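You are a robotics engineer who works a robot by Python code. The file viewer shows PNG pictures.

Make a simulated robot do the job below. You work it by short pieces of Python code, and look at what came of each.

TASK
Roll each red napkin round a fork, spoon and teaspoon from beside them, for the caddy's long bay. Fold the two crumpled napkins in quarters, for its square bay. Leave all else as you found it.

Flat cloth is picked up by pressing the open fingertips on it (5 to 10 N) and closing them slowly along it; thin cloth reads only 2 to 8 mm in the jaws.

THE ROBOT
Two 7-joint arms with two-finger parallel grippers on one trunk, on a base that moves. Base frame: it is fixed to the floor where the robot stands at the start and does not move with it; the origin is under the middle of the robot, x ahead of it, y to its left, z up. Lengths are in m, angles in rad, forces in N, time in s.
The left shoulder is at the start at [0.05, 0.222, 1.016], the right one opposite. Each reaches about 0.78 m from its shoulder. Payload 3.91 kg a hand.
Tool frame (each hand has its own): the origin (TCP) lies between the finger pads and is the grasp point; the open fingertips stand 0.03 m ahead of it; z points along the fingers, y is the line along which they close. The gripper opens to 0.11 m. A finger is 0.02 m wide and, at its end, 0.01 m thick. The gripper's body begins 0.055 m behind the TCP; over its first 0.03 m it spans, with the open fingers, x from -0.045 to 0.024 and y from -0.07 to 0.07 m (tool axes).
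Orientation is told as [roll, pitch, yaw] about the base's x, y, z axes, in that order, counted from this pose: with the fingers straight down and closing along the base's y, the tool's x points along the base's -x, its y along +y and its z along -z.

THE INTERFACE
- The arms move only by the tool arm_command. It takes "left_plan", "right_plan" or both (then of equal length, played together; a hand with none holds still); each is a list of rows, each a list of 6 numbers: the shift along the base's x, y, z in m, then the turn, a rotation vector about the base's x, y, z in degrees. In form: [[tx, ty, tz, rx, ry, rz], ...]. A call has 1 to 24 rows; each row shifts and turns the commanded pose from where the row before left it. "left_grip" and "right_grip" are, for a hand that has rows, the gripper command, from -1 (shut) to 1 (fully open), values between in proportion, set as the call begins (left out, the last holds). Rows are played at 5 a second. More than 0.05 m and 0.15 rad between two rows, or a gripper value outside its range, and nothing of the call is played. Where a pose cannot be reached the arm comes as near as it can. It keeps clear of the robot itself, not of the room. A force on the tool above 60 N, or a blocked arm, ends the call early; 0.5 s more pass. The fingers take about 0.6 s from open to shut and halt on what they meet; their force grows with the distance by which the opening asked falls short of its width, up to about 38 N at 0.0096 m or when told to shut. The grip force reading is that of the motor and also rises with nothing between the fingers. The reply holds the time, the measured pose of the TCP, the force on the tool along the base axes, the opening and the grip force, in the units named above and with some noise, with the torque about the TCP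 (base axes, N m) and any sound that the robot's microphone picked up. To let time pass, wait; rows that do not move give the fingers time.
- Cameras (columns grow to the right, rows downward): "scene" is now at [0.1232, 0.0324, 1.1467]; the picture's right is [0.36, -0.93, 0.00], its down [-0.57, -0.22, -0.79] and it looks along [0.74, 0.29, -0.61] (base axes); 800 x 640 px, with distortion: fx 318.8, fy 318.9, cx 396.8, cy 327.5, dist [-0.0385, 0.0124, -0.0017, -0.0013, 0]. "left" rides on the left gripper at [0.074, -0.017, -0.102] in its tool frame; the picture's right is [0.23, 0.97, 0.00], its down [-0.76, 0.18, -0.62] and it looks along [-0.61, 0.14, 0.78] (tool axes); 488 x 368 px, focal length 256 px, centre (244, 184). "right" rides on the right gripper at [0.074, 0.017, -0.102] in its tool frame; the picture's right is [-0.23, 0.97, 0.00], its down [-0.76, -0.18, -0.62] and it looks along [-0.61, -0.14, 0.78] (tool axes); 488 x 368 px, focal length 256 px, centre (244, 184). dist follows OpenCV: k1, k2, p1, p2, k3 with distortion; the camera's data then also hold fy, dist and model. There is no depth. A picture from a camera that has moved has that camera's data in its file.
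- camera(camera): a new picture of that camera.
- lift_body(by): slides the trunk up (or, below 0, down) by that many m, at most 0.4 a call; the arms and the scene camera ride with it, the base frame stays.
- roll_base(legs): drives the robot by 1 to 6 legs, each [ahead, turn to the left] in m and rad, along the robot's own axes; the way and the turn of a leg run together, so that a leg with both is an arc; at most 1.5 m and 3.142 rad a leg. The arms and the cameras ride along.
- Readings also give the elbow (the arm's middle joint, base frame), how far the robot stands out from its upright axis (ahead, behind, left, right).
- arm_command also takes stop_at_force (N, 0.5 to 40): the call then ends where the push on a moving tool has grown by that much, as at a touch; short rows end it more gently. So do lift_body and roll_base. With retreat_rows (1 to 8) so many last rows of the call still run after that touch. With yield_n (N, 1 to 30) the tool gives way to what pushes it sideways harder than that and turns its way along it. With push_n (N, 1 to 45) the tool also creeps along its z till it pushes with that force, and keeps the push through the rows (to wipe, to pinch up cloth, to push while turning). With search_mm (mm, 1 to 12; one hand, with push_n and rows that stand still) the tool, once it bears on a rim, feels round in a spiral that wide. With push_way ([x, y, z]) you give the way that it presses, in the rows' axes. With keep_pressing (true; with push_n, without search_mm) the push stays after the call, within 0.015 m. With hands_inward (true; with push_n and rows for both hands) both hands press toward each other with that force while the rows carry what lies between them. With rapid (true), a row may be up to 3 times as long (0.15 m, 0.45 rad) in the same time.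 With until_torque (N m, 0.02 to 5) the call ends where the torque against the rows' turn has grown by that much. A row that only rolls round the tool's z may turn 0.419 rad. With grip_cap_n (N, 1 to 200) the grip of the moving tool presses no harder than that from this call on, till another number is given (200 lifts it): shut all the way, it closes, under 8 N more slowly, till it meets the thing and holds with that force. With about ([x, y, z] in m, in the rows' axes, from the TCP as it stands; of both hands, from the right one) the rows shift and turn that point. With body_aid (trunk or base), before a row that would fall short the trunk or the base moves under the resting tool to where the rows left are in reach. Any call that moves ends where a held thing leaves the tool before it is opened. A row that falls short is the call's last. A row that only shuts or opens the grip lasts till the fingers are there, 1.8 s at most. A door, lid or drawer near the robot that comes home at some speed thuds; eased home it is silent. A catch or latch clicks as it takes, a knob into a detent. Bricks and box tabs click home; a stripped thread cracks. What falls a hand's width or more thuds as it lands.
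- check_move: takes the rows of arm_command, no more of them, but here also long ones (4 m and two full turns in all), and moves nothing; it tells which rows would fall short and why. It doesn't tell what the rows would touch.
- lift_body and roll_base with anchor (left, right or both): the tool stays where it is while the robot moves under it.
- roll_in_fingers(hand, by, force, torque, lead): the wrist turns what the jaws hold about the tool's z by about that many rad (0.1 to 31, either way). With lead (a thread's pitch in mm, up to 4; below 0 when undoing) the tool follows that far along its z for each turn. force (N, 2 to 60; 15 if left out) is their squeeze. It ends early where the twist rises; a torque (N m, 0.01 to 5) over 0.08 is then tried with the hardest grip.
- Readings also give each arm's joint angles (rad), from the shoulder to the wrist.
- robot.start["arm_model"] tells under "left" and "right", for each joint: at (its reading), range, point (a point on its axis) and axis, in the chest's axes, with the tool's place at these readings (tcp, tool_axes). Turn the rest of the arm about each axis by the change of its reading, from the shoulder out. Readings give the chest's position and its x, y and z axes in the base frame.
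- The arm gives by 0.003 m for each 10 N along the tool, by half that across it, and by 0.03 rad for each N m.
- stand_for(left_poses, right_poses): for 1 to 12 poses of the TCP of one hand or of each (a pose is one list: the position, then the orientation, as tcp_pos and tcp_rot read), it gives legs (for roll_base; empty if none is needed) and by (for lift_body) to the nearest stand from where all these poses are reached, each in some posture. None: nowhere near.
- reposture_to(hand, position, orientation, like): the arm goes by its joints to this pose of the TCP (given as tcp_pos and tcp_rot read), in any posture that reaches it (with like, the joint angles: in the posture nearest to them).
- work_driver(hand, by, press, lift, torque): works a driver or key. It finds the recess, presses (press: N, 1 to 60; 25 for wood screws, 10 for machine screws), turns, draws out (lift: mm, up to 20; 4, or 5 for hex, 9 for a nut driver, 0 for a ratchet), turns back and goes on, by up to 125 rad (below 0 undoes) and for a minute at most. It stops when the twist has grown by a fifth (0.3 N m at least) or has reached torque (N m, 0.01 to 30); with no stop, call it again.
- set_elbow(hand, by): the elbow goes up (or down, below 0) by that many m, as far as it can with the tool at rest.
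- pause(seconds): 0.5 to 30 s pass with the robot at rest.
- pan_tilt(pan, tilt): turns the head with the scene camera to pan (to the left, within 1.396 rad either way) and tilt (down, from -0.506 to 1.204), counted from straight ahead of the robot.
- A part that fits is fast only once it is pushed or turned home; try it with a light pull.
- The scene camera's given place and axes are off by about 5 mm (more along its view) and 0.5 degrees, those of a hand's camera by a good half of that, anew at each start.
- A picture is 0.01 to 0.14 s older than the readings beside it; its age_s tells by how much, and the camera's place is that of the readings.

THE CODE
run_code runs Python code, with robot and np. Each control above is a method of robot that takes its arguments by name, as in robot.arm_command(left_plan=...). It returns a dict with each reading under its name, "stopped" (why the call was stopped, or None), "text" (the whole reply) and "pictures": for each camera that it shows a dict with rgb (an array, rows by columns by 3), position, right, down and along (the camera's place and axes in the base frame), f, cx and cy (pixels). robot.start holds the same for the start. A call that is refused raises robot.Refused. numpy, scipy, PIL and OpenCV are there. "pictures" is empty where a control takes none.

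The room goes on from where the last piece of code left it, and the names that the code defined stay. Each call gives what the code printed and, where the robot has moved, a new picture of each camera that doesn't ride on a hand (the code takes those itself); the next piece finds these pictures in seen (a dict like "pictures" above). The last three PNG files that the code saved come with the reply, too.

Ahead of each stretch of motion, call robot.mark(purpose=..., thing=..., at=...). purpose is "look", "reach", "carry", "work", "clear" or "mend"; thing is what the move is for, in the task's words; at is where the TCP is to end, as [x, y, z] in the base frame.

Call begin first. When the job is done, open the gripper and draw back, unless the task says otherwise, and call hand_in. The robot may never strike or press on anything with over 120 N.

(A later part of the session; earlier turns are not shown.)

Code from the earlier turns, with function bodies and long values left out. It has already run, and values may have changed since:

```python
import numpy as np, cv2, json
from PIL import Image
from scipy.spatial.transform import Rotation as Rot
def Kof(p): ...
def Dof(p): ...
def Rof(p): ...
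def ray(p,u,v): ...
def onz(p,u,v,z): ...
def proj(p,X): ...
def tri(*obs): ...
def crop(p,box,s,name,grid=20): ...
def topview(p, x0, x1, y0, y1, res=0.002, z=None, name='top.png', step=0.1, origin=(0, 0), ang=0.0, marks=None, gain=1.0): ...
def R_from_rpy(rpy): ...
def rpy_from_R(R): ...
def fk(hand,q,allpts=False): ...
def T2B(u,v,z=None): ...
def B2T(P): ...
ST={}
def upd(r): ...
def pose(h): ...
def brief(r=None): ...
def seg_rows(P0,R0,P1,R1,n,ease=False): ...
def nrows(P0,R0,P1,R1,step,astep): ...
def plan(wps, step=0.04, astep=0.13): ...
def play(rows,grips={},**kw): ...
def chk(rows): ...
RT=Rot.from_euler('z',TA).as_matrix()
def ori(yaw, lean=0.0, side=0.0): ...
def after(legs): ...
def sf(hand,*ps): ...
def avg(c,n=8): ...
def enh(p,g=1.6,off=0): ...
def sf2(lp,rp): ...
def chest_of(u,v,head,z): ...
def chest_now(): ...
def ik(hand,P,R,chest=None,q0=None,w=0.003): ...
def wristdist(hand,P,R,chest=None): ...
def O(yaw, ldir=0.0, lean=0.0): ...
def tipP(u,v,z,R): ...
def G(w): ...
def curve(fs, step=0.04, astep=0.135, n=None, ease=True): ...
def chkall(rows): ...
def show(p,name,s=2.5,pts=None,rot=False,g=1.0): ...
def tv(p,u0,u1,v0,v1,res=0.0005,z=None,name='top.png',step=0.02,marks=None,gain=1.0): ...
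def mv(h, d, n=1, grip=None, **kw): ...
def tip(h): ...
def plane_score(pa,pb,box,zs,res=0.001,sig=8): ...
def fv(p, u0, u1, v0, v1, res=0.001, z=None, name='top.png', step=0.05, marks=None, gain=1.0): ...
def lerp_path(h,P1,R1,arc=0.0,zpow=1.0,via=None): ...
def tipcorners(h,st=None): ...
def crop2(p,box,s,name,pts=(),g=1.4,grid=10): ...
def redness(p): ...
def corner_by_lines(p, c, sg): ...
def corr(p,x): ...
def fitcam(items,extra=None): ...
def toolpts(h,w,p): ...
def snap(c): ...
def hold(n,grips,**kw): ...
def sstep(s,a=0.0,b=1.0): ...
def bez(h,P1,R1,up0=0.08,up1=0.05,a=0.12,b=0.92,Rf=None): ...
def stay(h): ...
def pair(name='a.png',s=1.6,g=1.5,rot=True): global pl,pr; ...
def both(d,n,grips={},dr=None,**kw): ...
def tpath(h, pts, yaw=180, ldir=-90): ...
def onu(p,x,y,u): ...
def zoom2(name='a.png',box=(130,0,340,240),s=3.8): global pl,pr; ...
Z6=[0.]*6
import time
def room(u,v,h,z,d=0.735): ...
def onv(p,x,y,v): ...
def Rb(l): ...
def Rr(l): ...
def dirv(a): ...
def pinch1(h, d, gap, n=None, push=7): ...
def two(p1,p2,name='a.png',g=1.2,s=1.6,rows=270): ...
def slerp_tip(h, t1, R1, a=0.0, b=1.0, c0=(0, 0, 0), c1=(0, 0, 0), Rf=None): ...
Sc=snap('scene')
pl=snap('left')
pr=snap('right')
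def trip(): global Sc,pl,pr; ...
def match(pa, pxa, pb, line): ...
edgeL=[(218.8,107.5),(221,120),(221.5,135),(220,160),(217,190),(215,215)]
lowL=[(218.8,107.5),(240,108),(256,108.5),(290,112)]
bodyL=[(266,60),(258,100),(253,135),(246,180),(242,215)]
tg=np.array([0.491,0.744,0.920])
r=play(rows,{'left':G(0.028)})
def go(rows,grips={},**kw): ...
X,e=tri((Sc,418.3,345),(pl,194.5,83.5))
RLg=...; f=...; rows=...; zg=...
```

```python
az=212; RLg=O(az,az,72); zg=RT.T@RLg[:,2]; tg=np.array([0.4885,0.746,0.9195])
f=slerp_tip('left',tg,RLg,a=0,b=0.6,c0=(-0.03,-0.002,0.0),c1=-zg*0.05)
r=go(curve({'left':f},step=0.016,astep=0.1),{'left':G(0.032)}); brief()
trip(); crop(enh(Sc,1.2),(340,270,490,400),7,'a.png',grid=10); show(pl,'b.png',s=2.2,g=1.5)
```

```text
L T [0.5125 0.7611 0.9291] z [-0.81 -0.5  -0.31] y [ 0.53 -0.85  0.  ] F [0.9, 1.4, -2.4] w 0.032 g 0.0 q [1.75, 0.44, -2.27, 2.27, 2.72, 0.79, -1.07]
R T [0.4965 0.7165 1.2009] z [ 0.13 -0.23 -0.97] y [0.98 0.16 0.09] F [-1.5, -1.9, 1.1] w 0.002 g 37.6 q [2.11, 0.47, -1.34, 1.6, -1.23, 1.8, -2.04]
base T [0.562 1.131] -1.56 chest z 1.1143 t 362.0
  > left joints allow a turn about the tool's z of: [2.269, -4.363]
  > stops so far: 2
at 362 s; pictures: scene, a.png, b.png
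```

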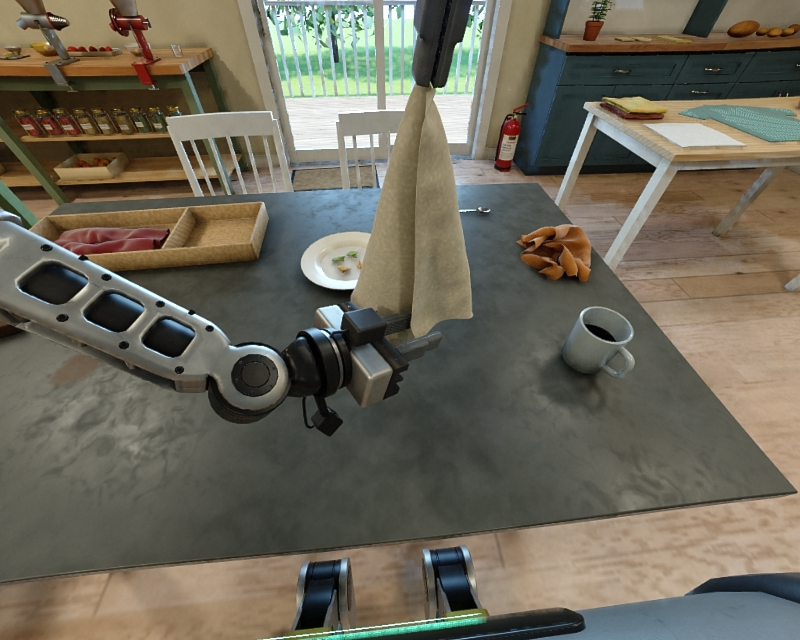

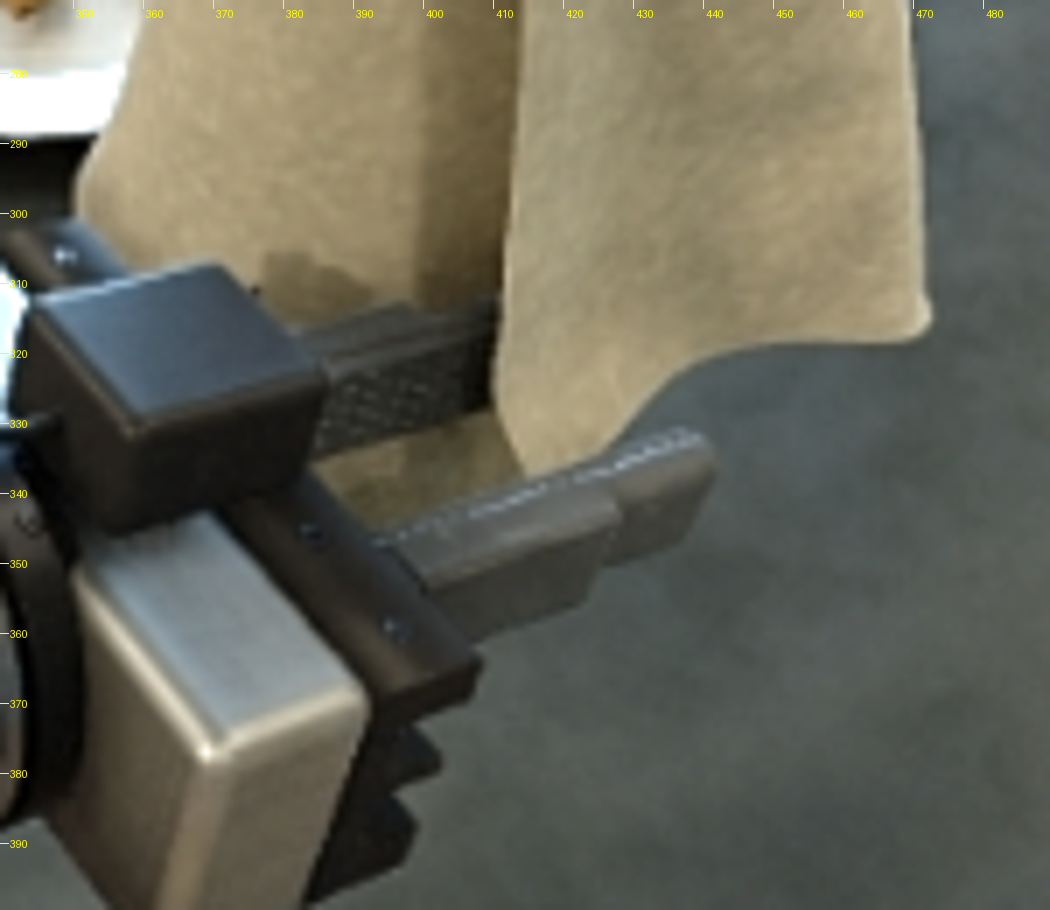

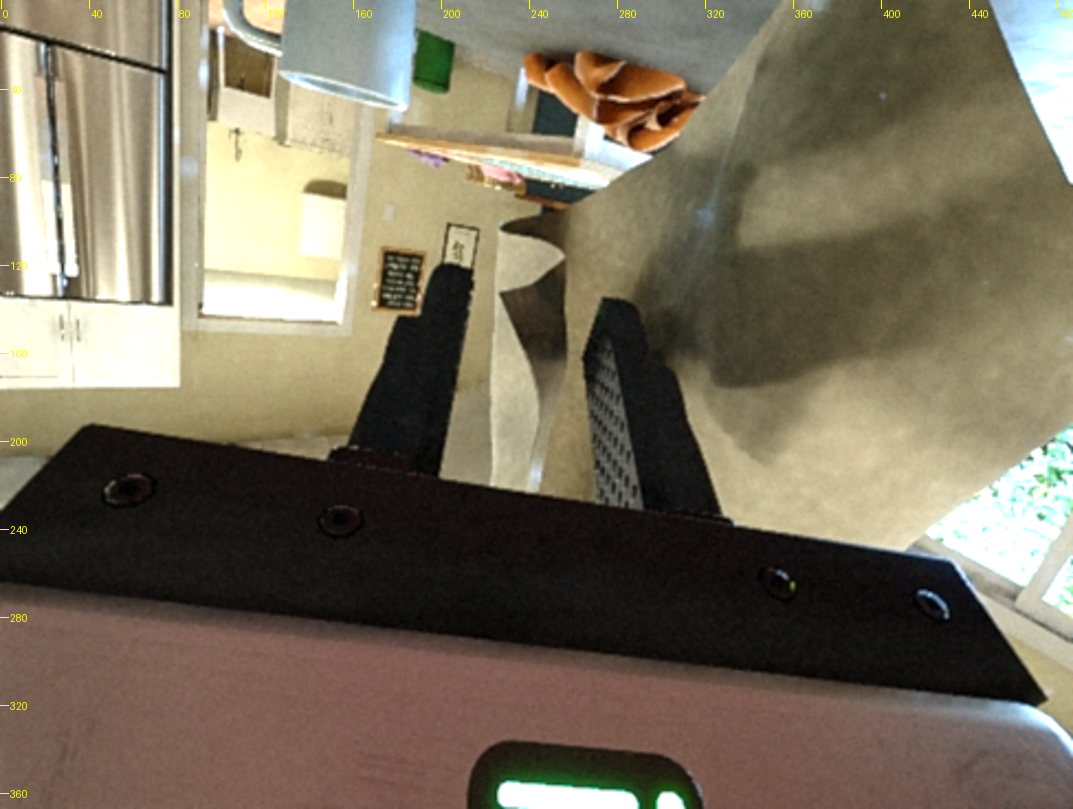

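```python
robot.mark(purpose='work',thing='stretch the white napkin between two corners',at=[float(x) for x in tipP(0.925,0.80,1.075,O(180))])
r=hold(2,{'left':-1},grip_cap_n=200); brief()
RRs=O(180,0,22); RLs=O(180,180,0)
def mk(tl,tr):
    RL0=pose('left')[1]
    def RfL(k):
        az=212+(180-212)*sstep(min(1,k/0.5)); return O(az,az,72*(1-sstep(float(np.clip((k-0.15)/0.85,0,1)))))
    return {'left':slerp_tip('left',tl,RLs,Rf=RfL,c0=(0.13,-0.02,0.0),c1=(-0.05,-0.06,-0.08)),'right':slerp_tip('right',tr,RRs,a=0.05,b=0.85,c0=(0.02,0,0),c1=(-0.05,-0.04,0.04))}
fs=mk((0.922,0.80,1.075),(0.675,0.80,1.072))
def tipof(PR): return B2T(PR[0]+0.03*PR[1][:,2])
for s in np.linspace(0,1,11):
    a=tipof(fs['left'](s)); b=tipof(fs['right'](s)); print(round(s,1),a.round(3),b.round(3),round(float(np.linalg.norm(a-b)),3),round(wristdist('left',*fs['left'](s)),3))
rows=curve(fs,step=0.035,astep=0.12); print(len(rows['left']),chkall(rows))
```

```text
L T [0.5124 0.7611 0.9292] z [-0.81 -0.5  -0.31] y [ 0.53 -0.85  0.  ] F [0.9, 1.3, -2.5] w 0.0018 g 37.8 q [1.75, 0.44, -2.27, 2.27, 2.72, 0.79, -1.07]
R T [0.4964 0.7164 1.2009] z [ 0.13 -0.23 -0.97] y [0.98 0.16 0.1 ] F [-1.5, -1.8, 1.1] w 0.002 g 37.5 q [2.11, 0.47, -1.34, 1.6, -1.23, 1.8, -2.04]
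base T [0.562 1.131] -1.56 chest z 1.1143 t 362.7
  > left_mean force: [0.9, 1.36, -2.51]
  > right_mean force: [-1.58, -1.98, 1.01]
  > left joints allow a turn about the tool's z of: [2.269, -4.363]
  > stops so far: 2
0.0 [0.488 0.746 0.92 ] [0.5   0.71  1.172] 0.255 0.284
0.1 [0.531 0.741 0.922] [0.509 0.711 1.17 ] 0.251 0.276
0.2 [0.578 0.738 0.928] [0.521 0.715 1.165] 0.245 0.282
0.3 [0.63  0.738 0.938] [0.537 0.722 1.158] 0.239 0.309
0.4 [0.683 0.739 0.951] [0.556 0.73  1.148] 0.234 0.342
0.5 [0.735 0.743 0.967] [0.576 0.74  1.137] 0.232 0.356
0.6 [0.785 0.749 0.986] [0.598 0.751 1.124] 0.233 0.356
0.7 [0.831 0.758 1.006] [0.619 0.763 1.111] 0.236 0.357
0.8 [0.87  0.769 1.028] [0.64  0.775 1.098] 0.241 0.357
0.9 [0.901 0.783 1.051] [0.658 0.788 1.085] 0.245 0.359
1.0 [0.922 0.8   1.075] [0.675 0.8   1.072] 0.247 0.362
19 every row is in reach
at 363 s; pictures: scene
```

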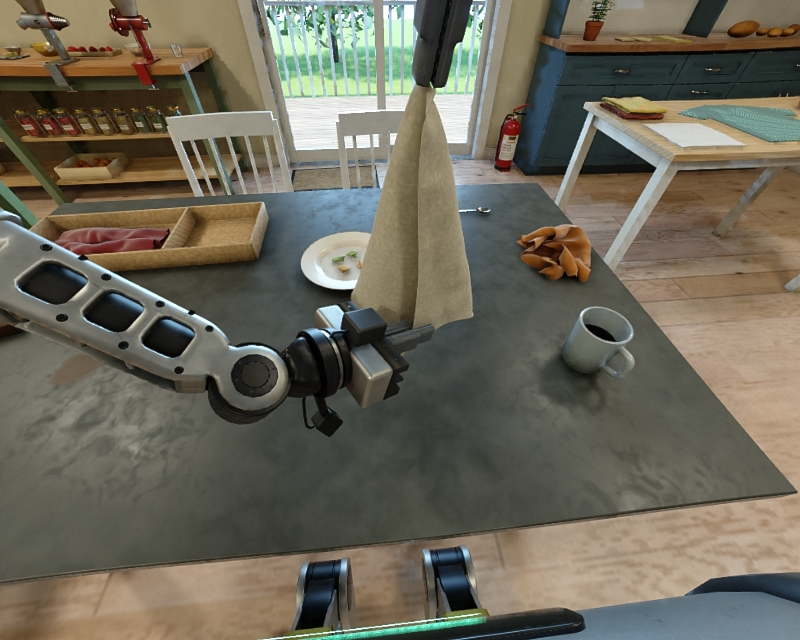

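```python
r=go(rows); brief(); print(B2T(ST['left_elbow']),B2T(ST['right_elbow']))
time.sleep(1.0)
trip(); pair('a.png',g=1.1)
```

```text
L T [0.9221 0.7999 1.1048] z [ 0.  0. -1.] y [-0. -1.  0.] F [0.8, 0.6, -1.2] w 0.0018 g 38.4 q [2.21, 1.33, -1.65, 1.95, 1.93, -2.01, -0.89]
R T [0.6641 0.8006 1.1004] z [ 0.38 -0.   -0.93] y [-0. -1.  0.] F [-3.1, -3.6, -0.5] w 0.002 g 37.8 q [2.11, 0.19, -1.58, 1.74, -1.03, 1.19, -0.01]
base T [0.562 1.131] -1.56 chest z 1.1133 t 367.4
  > left joints allow a turn about the tool's z of: [2.094, -3.84]
  > right joints allow a turn about the tool's z of: [3.491, -3.142]
  > stops so far: 2
[1.06955725 1.01211525 1.166     ] [0.30459004 0.8229641  1.265     ]
at 369 s; pictures: scene, a.png
```

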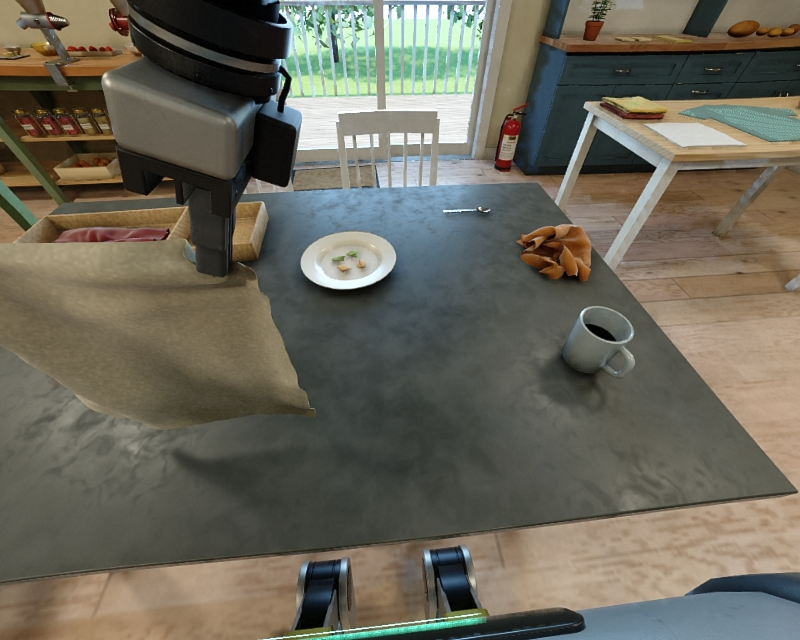

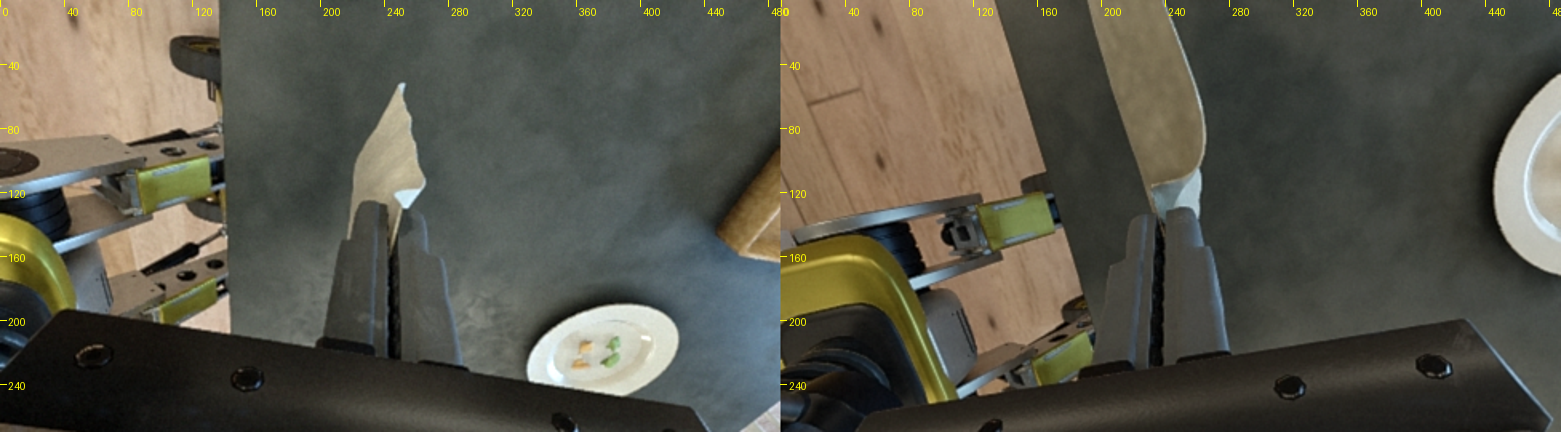

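```python
upd(robot.pan_tilt(pan=0.55,tilt=0.95))
trip(); show(enh(Sc,1.25),'a.png',s=1.8,pts=[(0.675,0.80,1.072),(0.922,0.80,1.075),(0.645,0.80,0.80),(0.935,0.80,0.80)])
```

```text
at 372 s; pictures: scene, a.png
```

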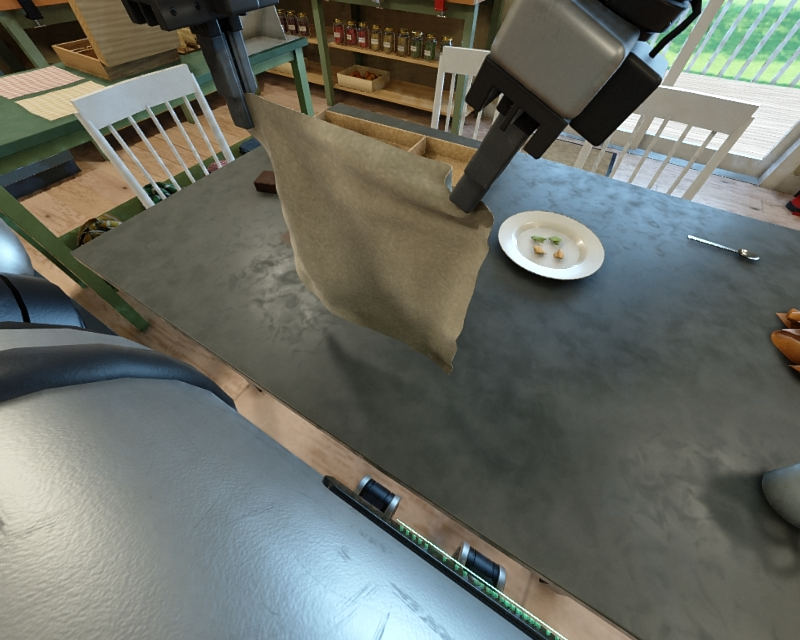

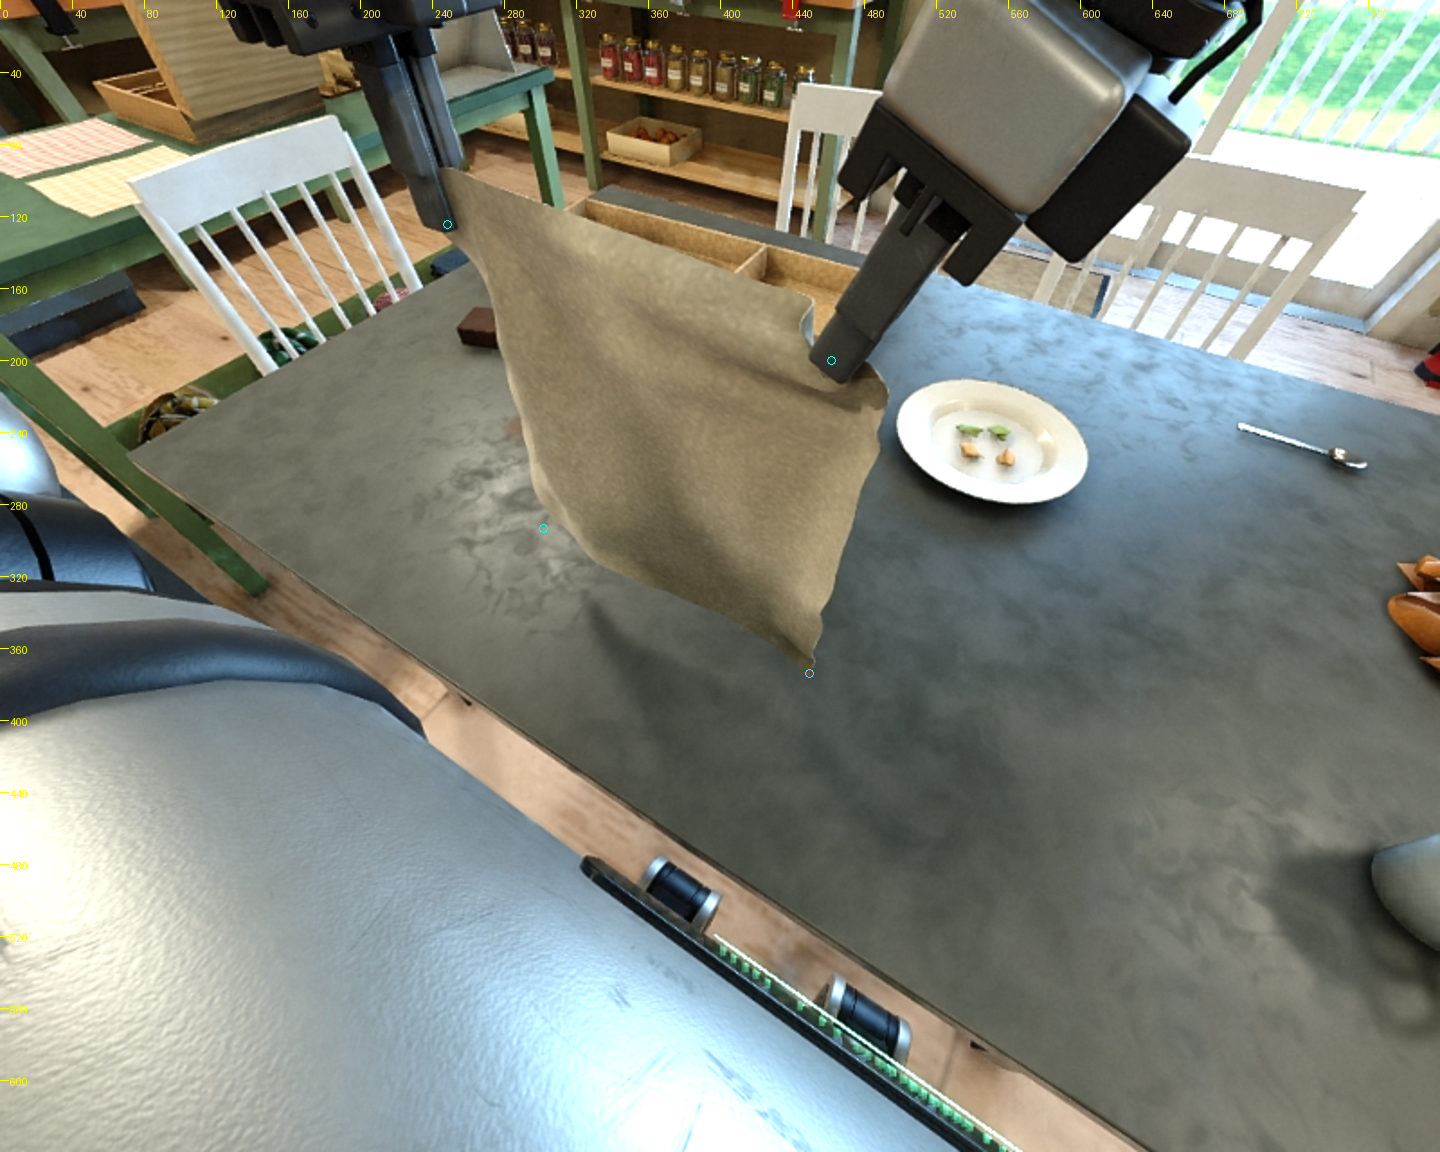

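```python
trip()
a=crop(enh(pl,1.1),(190,30,300,170),7,'x.png',grid=10); b=crop(enh(pr,1.1),(170,0,300,140),7,'x.png',grid=10)
Image.fromarray(np.hstack([np.array(a),np.array(b)])).save('a.png')
crop(enh(Sc,1.3),(270,200,500,390),5,'b.png',grid=10)
for px in [(252,52),(222,100),(218,130)]:
    print(px,[B2T(onz(pl,*px,z)).round(3).tolist() for z in (0.80,0.82,0.85)])
for px in [(452,372),(440,356),(400,339),(360,322),(332,311),(300,280)]:
    print(px,[B2T(onz(Sc,*px,z)).round(3).tolist() for z in (0.80,0.81)])
```

```text
(252, 52) [[0.918, 0.782, 0.8], [0.922, 0.784, 0.82], [0.928, 0.786, 0.85]]
(222, 100) [[0.84, 0.812, 0.8], [0.847, 0.812, 0.82], [0.859, 0.812, 0.85]]
(218, 130) [[0.786, 0.81, 0.8], [0.796, 0.81, 0.82], [0.812, 0.81, 0.85]]
(452, 372) [[0.643, 0.795, 0.8], [0.641, 0.801, 0.81]]
(440, 356) [[0.671, 0.781, 0.8], [0.669, 0.787, 0.81]]
(400, 339) [[0.738, 0.788, 0.8], [0.735, 0.793, 0.81]]
(360, 322) [[0.811, 0.795, 0.8], [0.806, 0.8, 0.81]]
(332, 311) [[0.865, 0.802, 0.8], [0.858, 0.807, 0.81]]
(300, 280) [[0.959, 0.778, 0.8], [0.951, 0.784, 0.81]]
at 372 s; pictures: x.png, a.png, b.png
```

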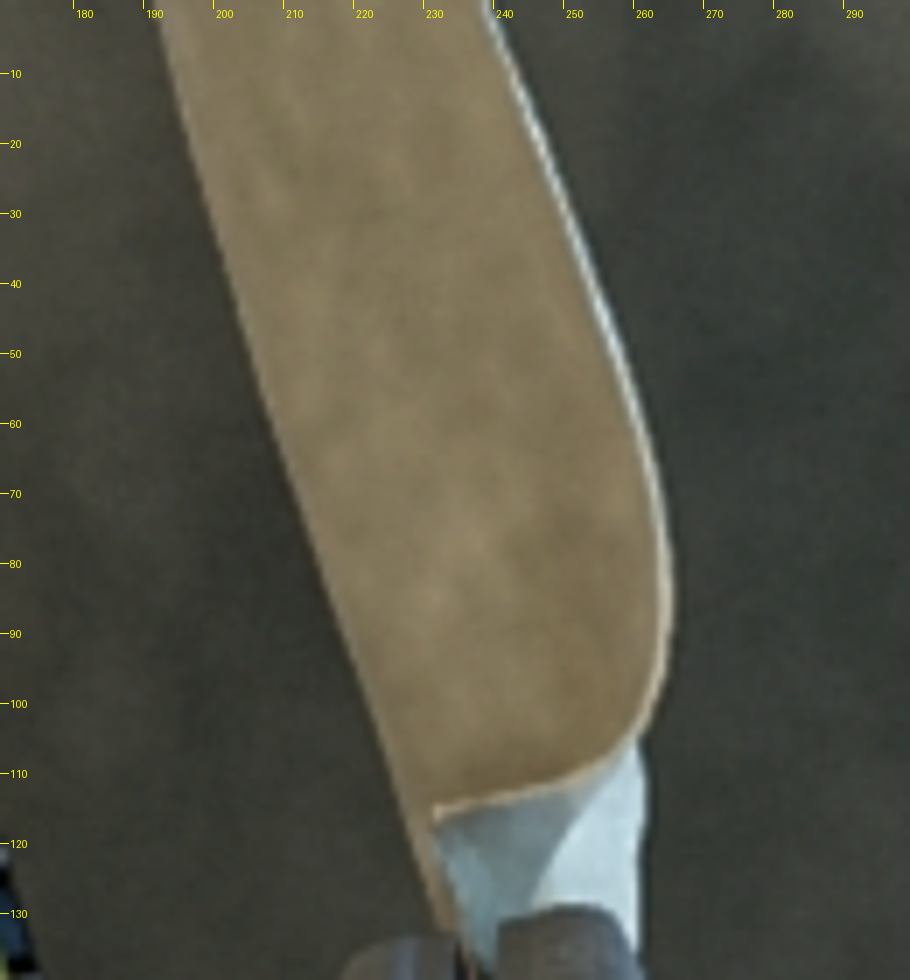

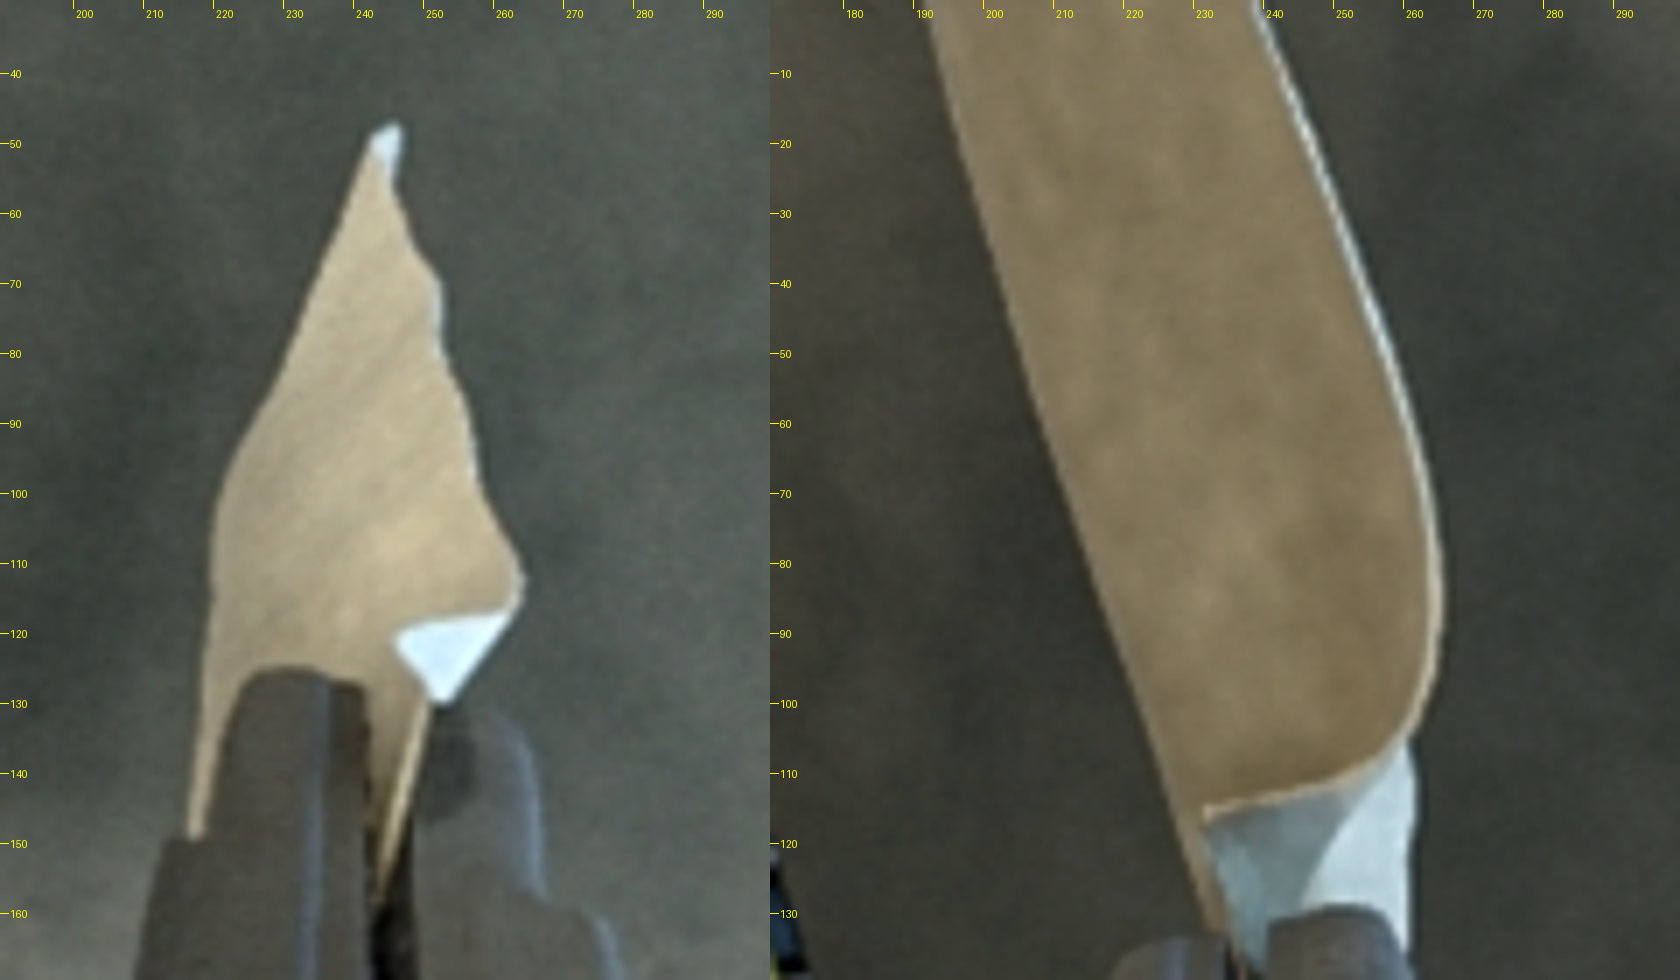

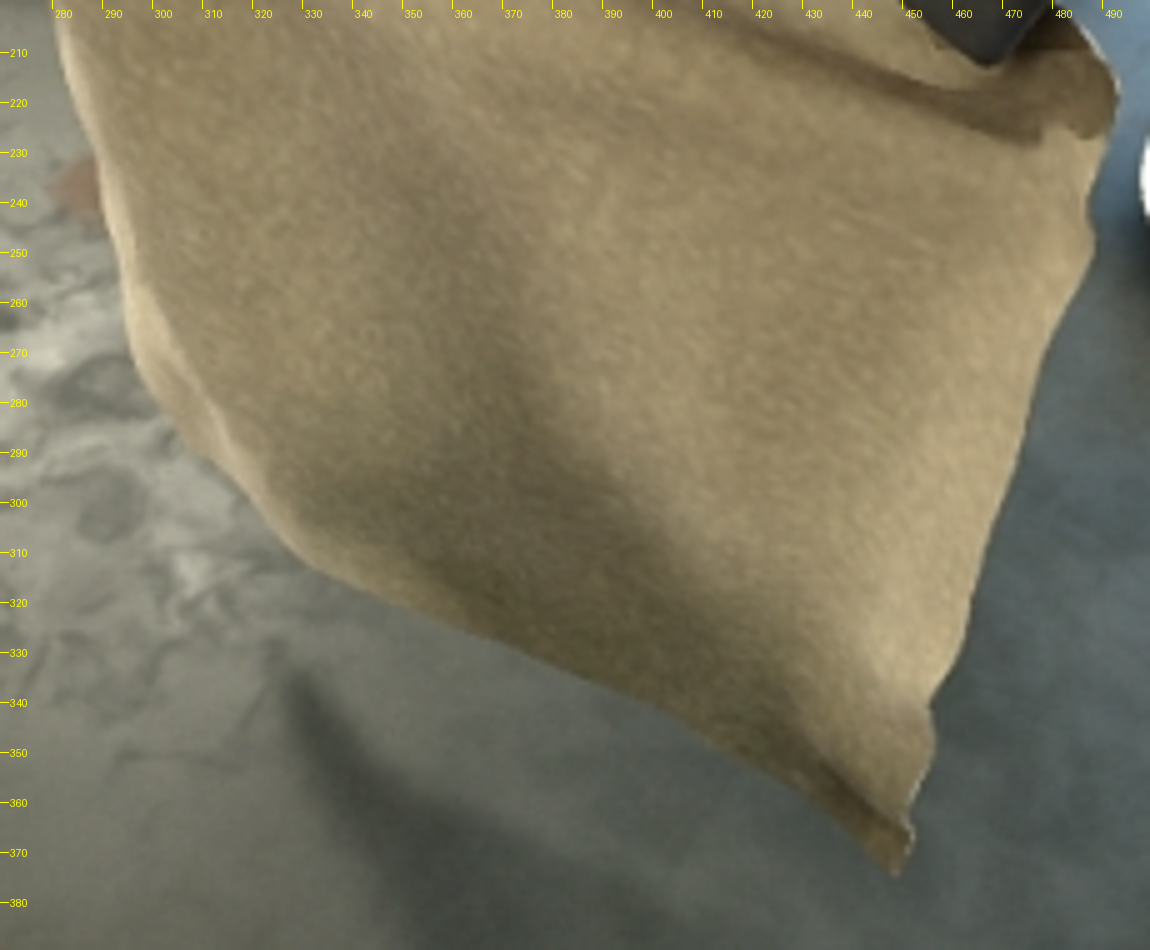

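```python
def tp2(h,pts,Rs=None):
    # fingertip through pts (u,v,z); Rs: orientations at those points (else kept)
    from scipy.interpolate import PchipInterpolator
    from scipy.spatial.transform import Slerp
    R0=pose(h)[1]; A=np.array([list(tip(h))]+[list(p) for p in pts],float); S=np.linspace(0,1,len(A)); ip=PchipInterpolator(S,A)
    Rs=[R0]+([R0]*len(pts) if Rs is None else list(Rs)); sl=Slerp(S,Rot.from_matrix(np.array(Rs)))
    def f(s):
        R=sl(float(np.clip(s,0,1))).as_matrix(); return tipP(*ip(s),R),R
    return f
robot.mark(purpose='work',thing='lay out and fold the white napkin in half',at=[float(x) for x in tipP(0.925,0.74,0.77,O(180))])
vz=[(0.787,1.042),(0.752,1.02),(0.685,0.962),(0.602,0.888)]
fs={'left':tp2('left',[(0.925,v,z+0.003) for v,z in vz],[O(180,-90,l) for l in (3,4,2,0)]),
    'right':tp2('right',[(0.673,v,z-0.002) for v,z in vz],[O(180,0,22)]*4)}
rows=curve(fs,step=0.02); print(len(rows['left']))
r=go(rows); brief()
trip(); pair('a.png',g=1.1); fv(Sc,0.55,1.05,0.52,0.90,0.0005,name='b.png',step=0.05,gain=1.2)
```

```text
15
L T [0.9249 0.6021 0.9212] z [-0. -0. -1.] y [-0. -1.  0.] F [0.5, 1.3, -0.6] w 0.0018 g 38.0 q [1.71, 0.87, -1.81, 1.24, 1.7, -1.47, -1.23]
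R T [0.6621 0.6021 0.9131] z [ 0.37  0.   -0.93] y [-0. -1. -0.] F [-1.4, -1.9, 0.5] w 0.002 g 38.6 q [1.62, -0.02, -1.77, 0.95, -1.18, 1.13, -0.67]
base T [0.562 1.131] -1.56 chest z 1.1138 t 375.5
  > left joints allow a turn about the tool's z of: [1.745, -4.189]
  > right joints allow a turn about the tool's z of: [4.014, -2.269]
  > stops so far: 2
at 376 s; pictures: scene, a.png, b.png
```

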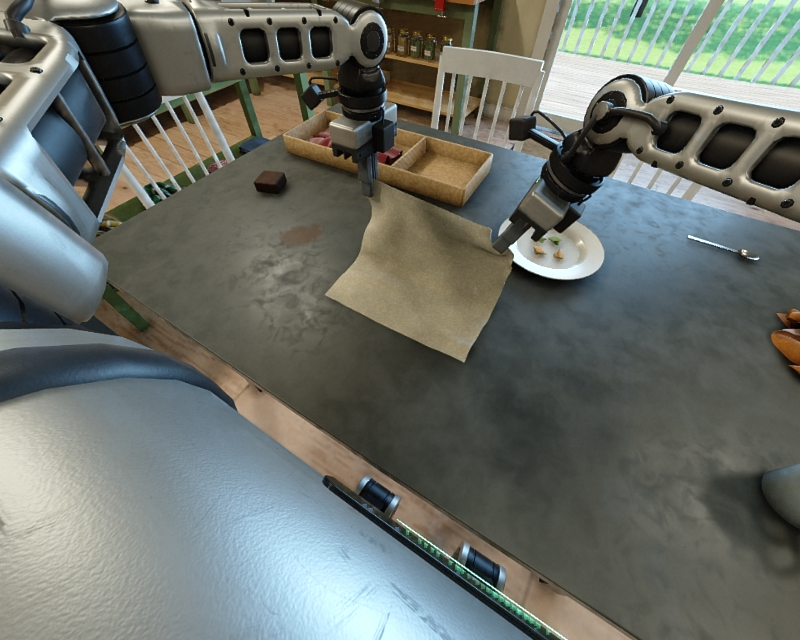

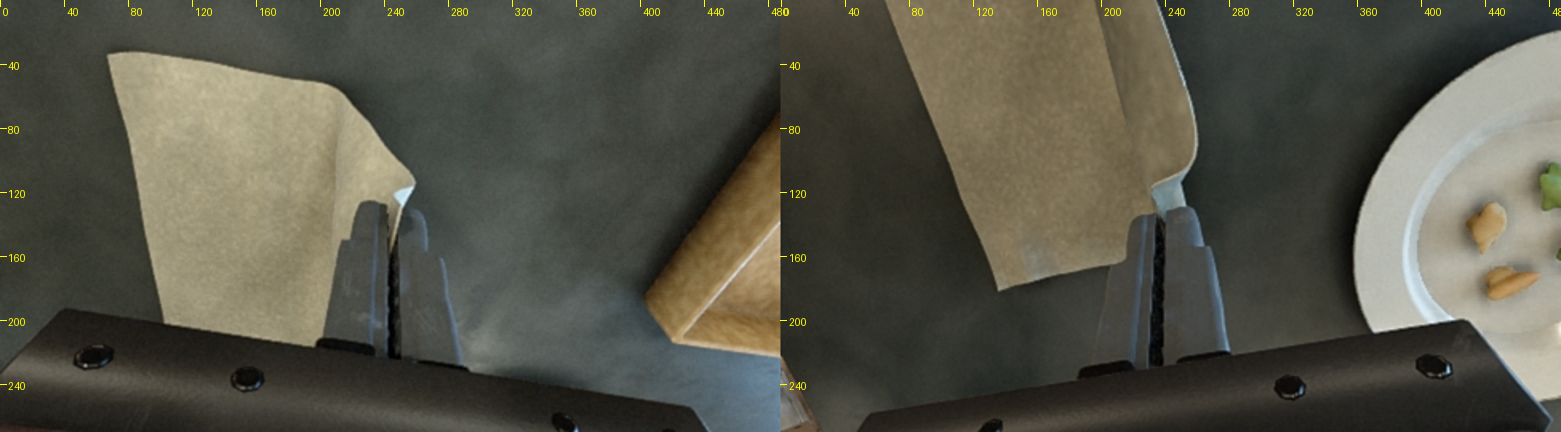

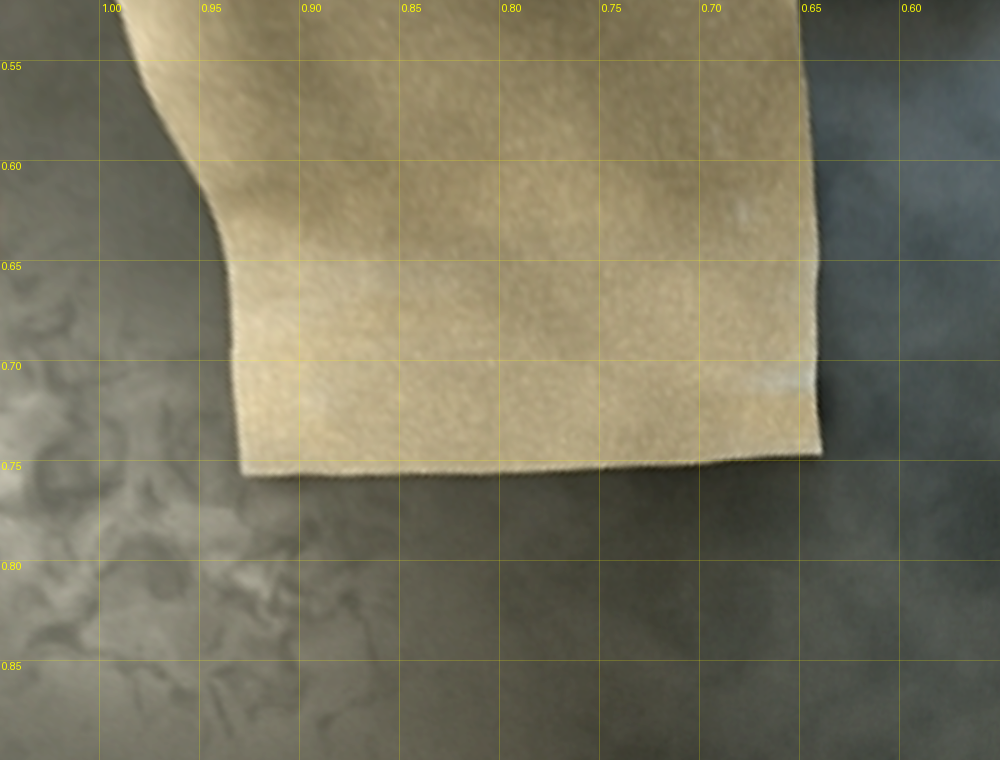

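```python
def Rx(l): return RT@Rot.from_rotvec(np.array([-1.,0,0])*np.radians(l)).as_matrix()@RT.T   # lean the fingers toward -v
print((RT.T@Rx(30)@O(180))[:,2].round(2))
RR0=O(180,0,22)
fs={'left':tp2('left',[(0.923,0.655,0.868),(0.921,0.70,0.826),(0.920,0.724,0.795)],[Rx(l)@O(181) for l in (12,24,32)]),
    'right':tp2('right',[(0.671,0.647,0.861),(0.669,0.687,0.821),(0.668,0.709,0.794)],[Rx(l)@RR0 for l in (12,24,32)])}
rows=curve(fs,step=0.015,astep=0.06); print(len(rows['left']))
r=go(rows); brief()
trip(); pair('a.png',g=1.1); fv(Sc,0.55,1.05,0.52,0.90,0.0005,name='b.png',step=0.05,gain=1.2)
```

```text
[ 0.   -0.5  -0.87]
13
L T [0.92   0.7402 0.8203] z [ 0.   -0.53 -0.85] y [ 0.02 -0.85  0.53] F [1.6, 1.6, -0.8] w 0.0018 g 38.1 q [1.48, 1.5, -2.0, 2.18, 0.74, -0.8, -0.52]
R T [0.6567 0.7238 0.8182] z [ 0.38 -0.49 -0.78] y [-0.   -0.85  0.53] F [1.3, -0.1, 0.2] w 0.002 g 37.5 q [1.64, 0.05, -2.15, 1.84, -2.49, 0.88, 0.64]
base T [0.562 1.131] -1.56 chest z 1.1139 t 379.0
  > left joints allow a turn about the tool's z of: [2.443, -3.491]
  > right joints allow a turn about the tool's z of: [3.316, -4.363]
  > stops so far: 2
at 379 s; pictures: scene, a.png, b.png
```

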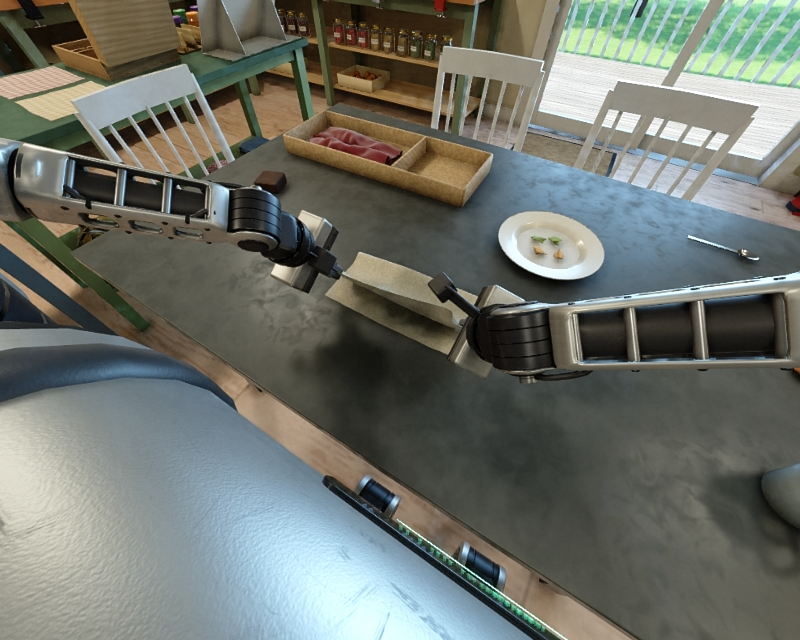

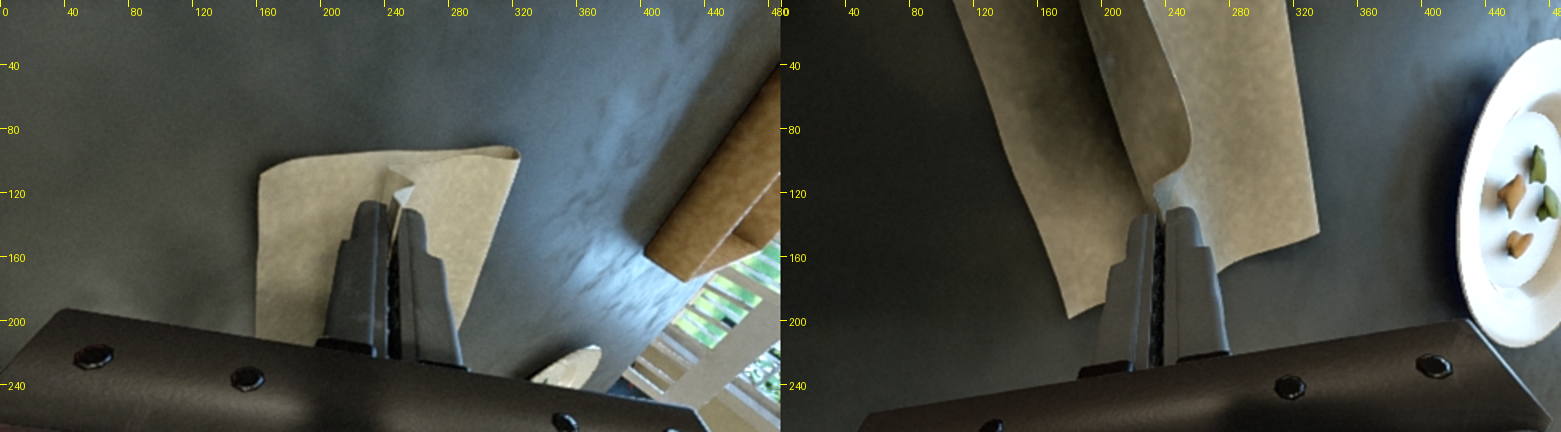

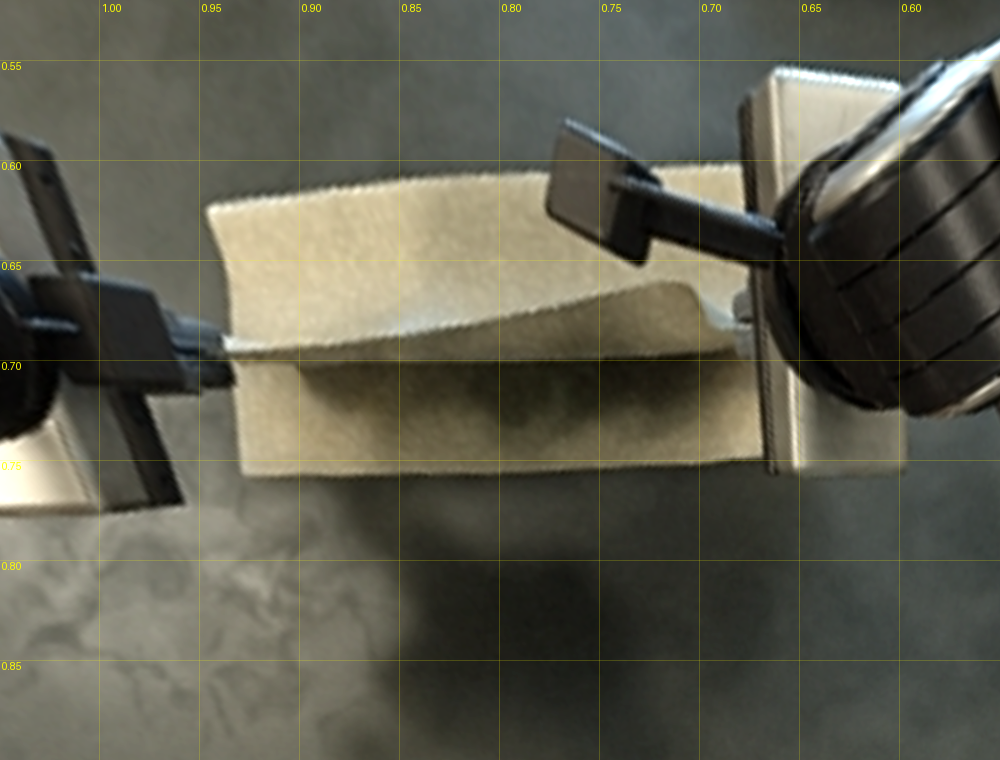

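```python
fs={'left':tp2('left',[(0.919,0.7335,0.7785)],[Rx(41)@O(181)]),'right':tp2('right',[(0.667,0.720,0.7785)],[Rx(41)@RR0])}
r=go(curve(fs,step=0.007,astep=0.05)); brief()
trip(); p1,p2=pl,pr
robot.mark(purpose='clear',thing='white napkin, folded in half',at=[float(x) for x in tipP(0.925,0.79,0.82,O(180))])
fs={'left':tp2('left',[(0.921,0.75,0.779),(0.924,0.772,0.785),(0.926,0.79,0.82)],[Rx(l)@O(181) for l in (41,38,30)]),
    'right':tp2('right',[(0.659,0.736,0.779),(0.645,0.758,0.785),(0.632,0.775,0.82)],[Rx(l)@RR0 for l in (41,38,30)])}
rows=curve(fs,step=0.011,astep=0.06); rows={h:[Z6]*2+rows[h] for h in rows}
r=go(rows,{'left':G(0.017),'right':G(0.017)}); brief()
two(p1,p2,'c.png',g=1.1)
trip(); pair('a.png',g=1.1); fv(Sc,0.55,1.05,0.52,0.90,0.0005,name='b.png',step=0.05,gain=1.2)
```

```text
L T [0.9185 0.7528 0.8012] z [ 0.   -0.65 -0.76] y [ 0.02 -0.76  0.65] F [1.0, 1.4, -0.7] w 0.0018 g 38.1 q [1.36, 1.53, -2.06, 2.22, 0.27, -0.69, -0.18]
R T [0.6557 0.7385 0.7987] z [ 0.37 -0.61 -0.7 ] y [ 0.   -0.75  0.66] F [1.7, -0.1, 1.6] w 0.002 g 38.3 q [1.54, 0.0, -2.2, 1.88, -2.74, 1.08, 0.75]
base T [0.562 1.131] -1.56 chest z 1.1139 t 380.4
  > left joints allow a turn about the tool's z of: [2.793, -3.142]
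  > right joints allow a turn about the tool's z of: [2.618, -4.363]
  > stops so far: 2
L T [0.9264 0.8047 0.846 ] z [-0.   -0.51 -0.86] y [ 0.01 -0.86  0.51] F [-0.5, 1.7, 0.2] w 0.0168 g 0.0 q [1.4, 1.76, -1.88, 2.39, 0.8, -0.84, -0.65]
R T [0.6212 0.7881 0.845 ] z [ 0.37 -0.46 -0.8 ] y [ 0.   -0.87  0.5 ] F [0.0, -0.8, 0.4] w 0.0169 g 0.0 q [1.69, 0.14, -2.11, 2.15, -2.5, 1.05, 0.73]
base T [0.562 1.131] -1.56 chest z 1.1136 t 383.2
  > left joints allow a turn about the tool's z of: [2.443, -3.84]
  > right joints allow a turn about the tool's z of: [3.316, -1.92]
  > stops so far: 2
at 383 s; pictures: scene, c.png, a.png, b.png
```

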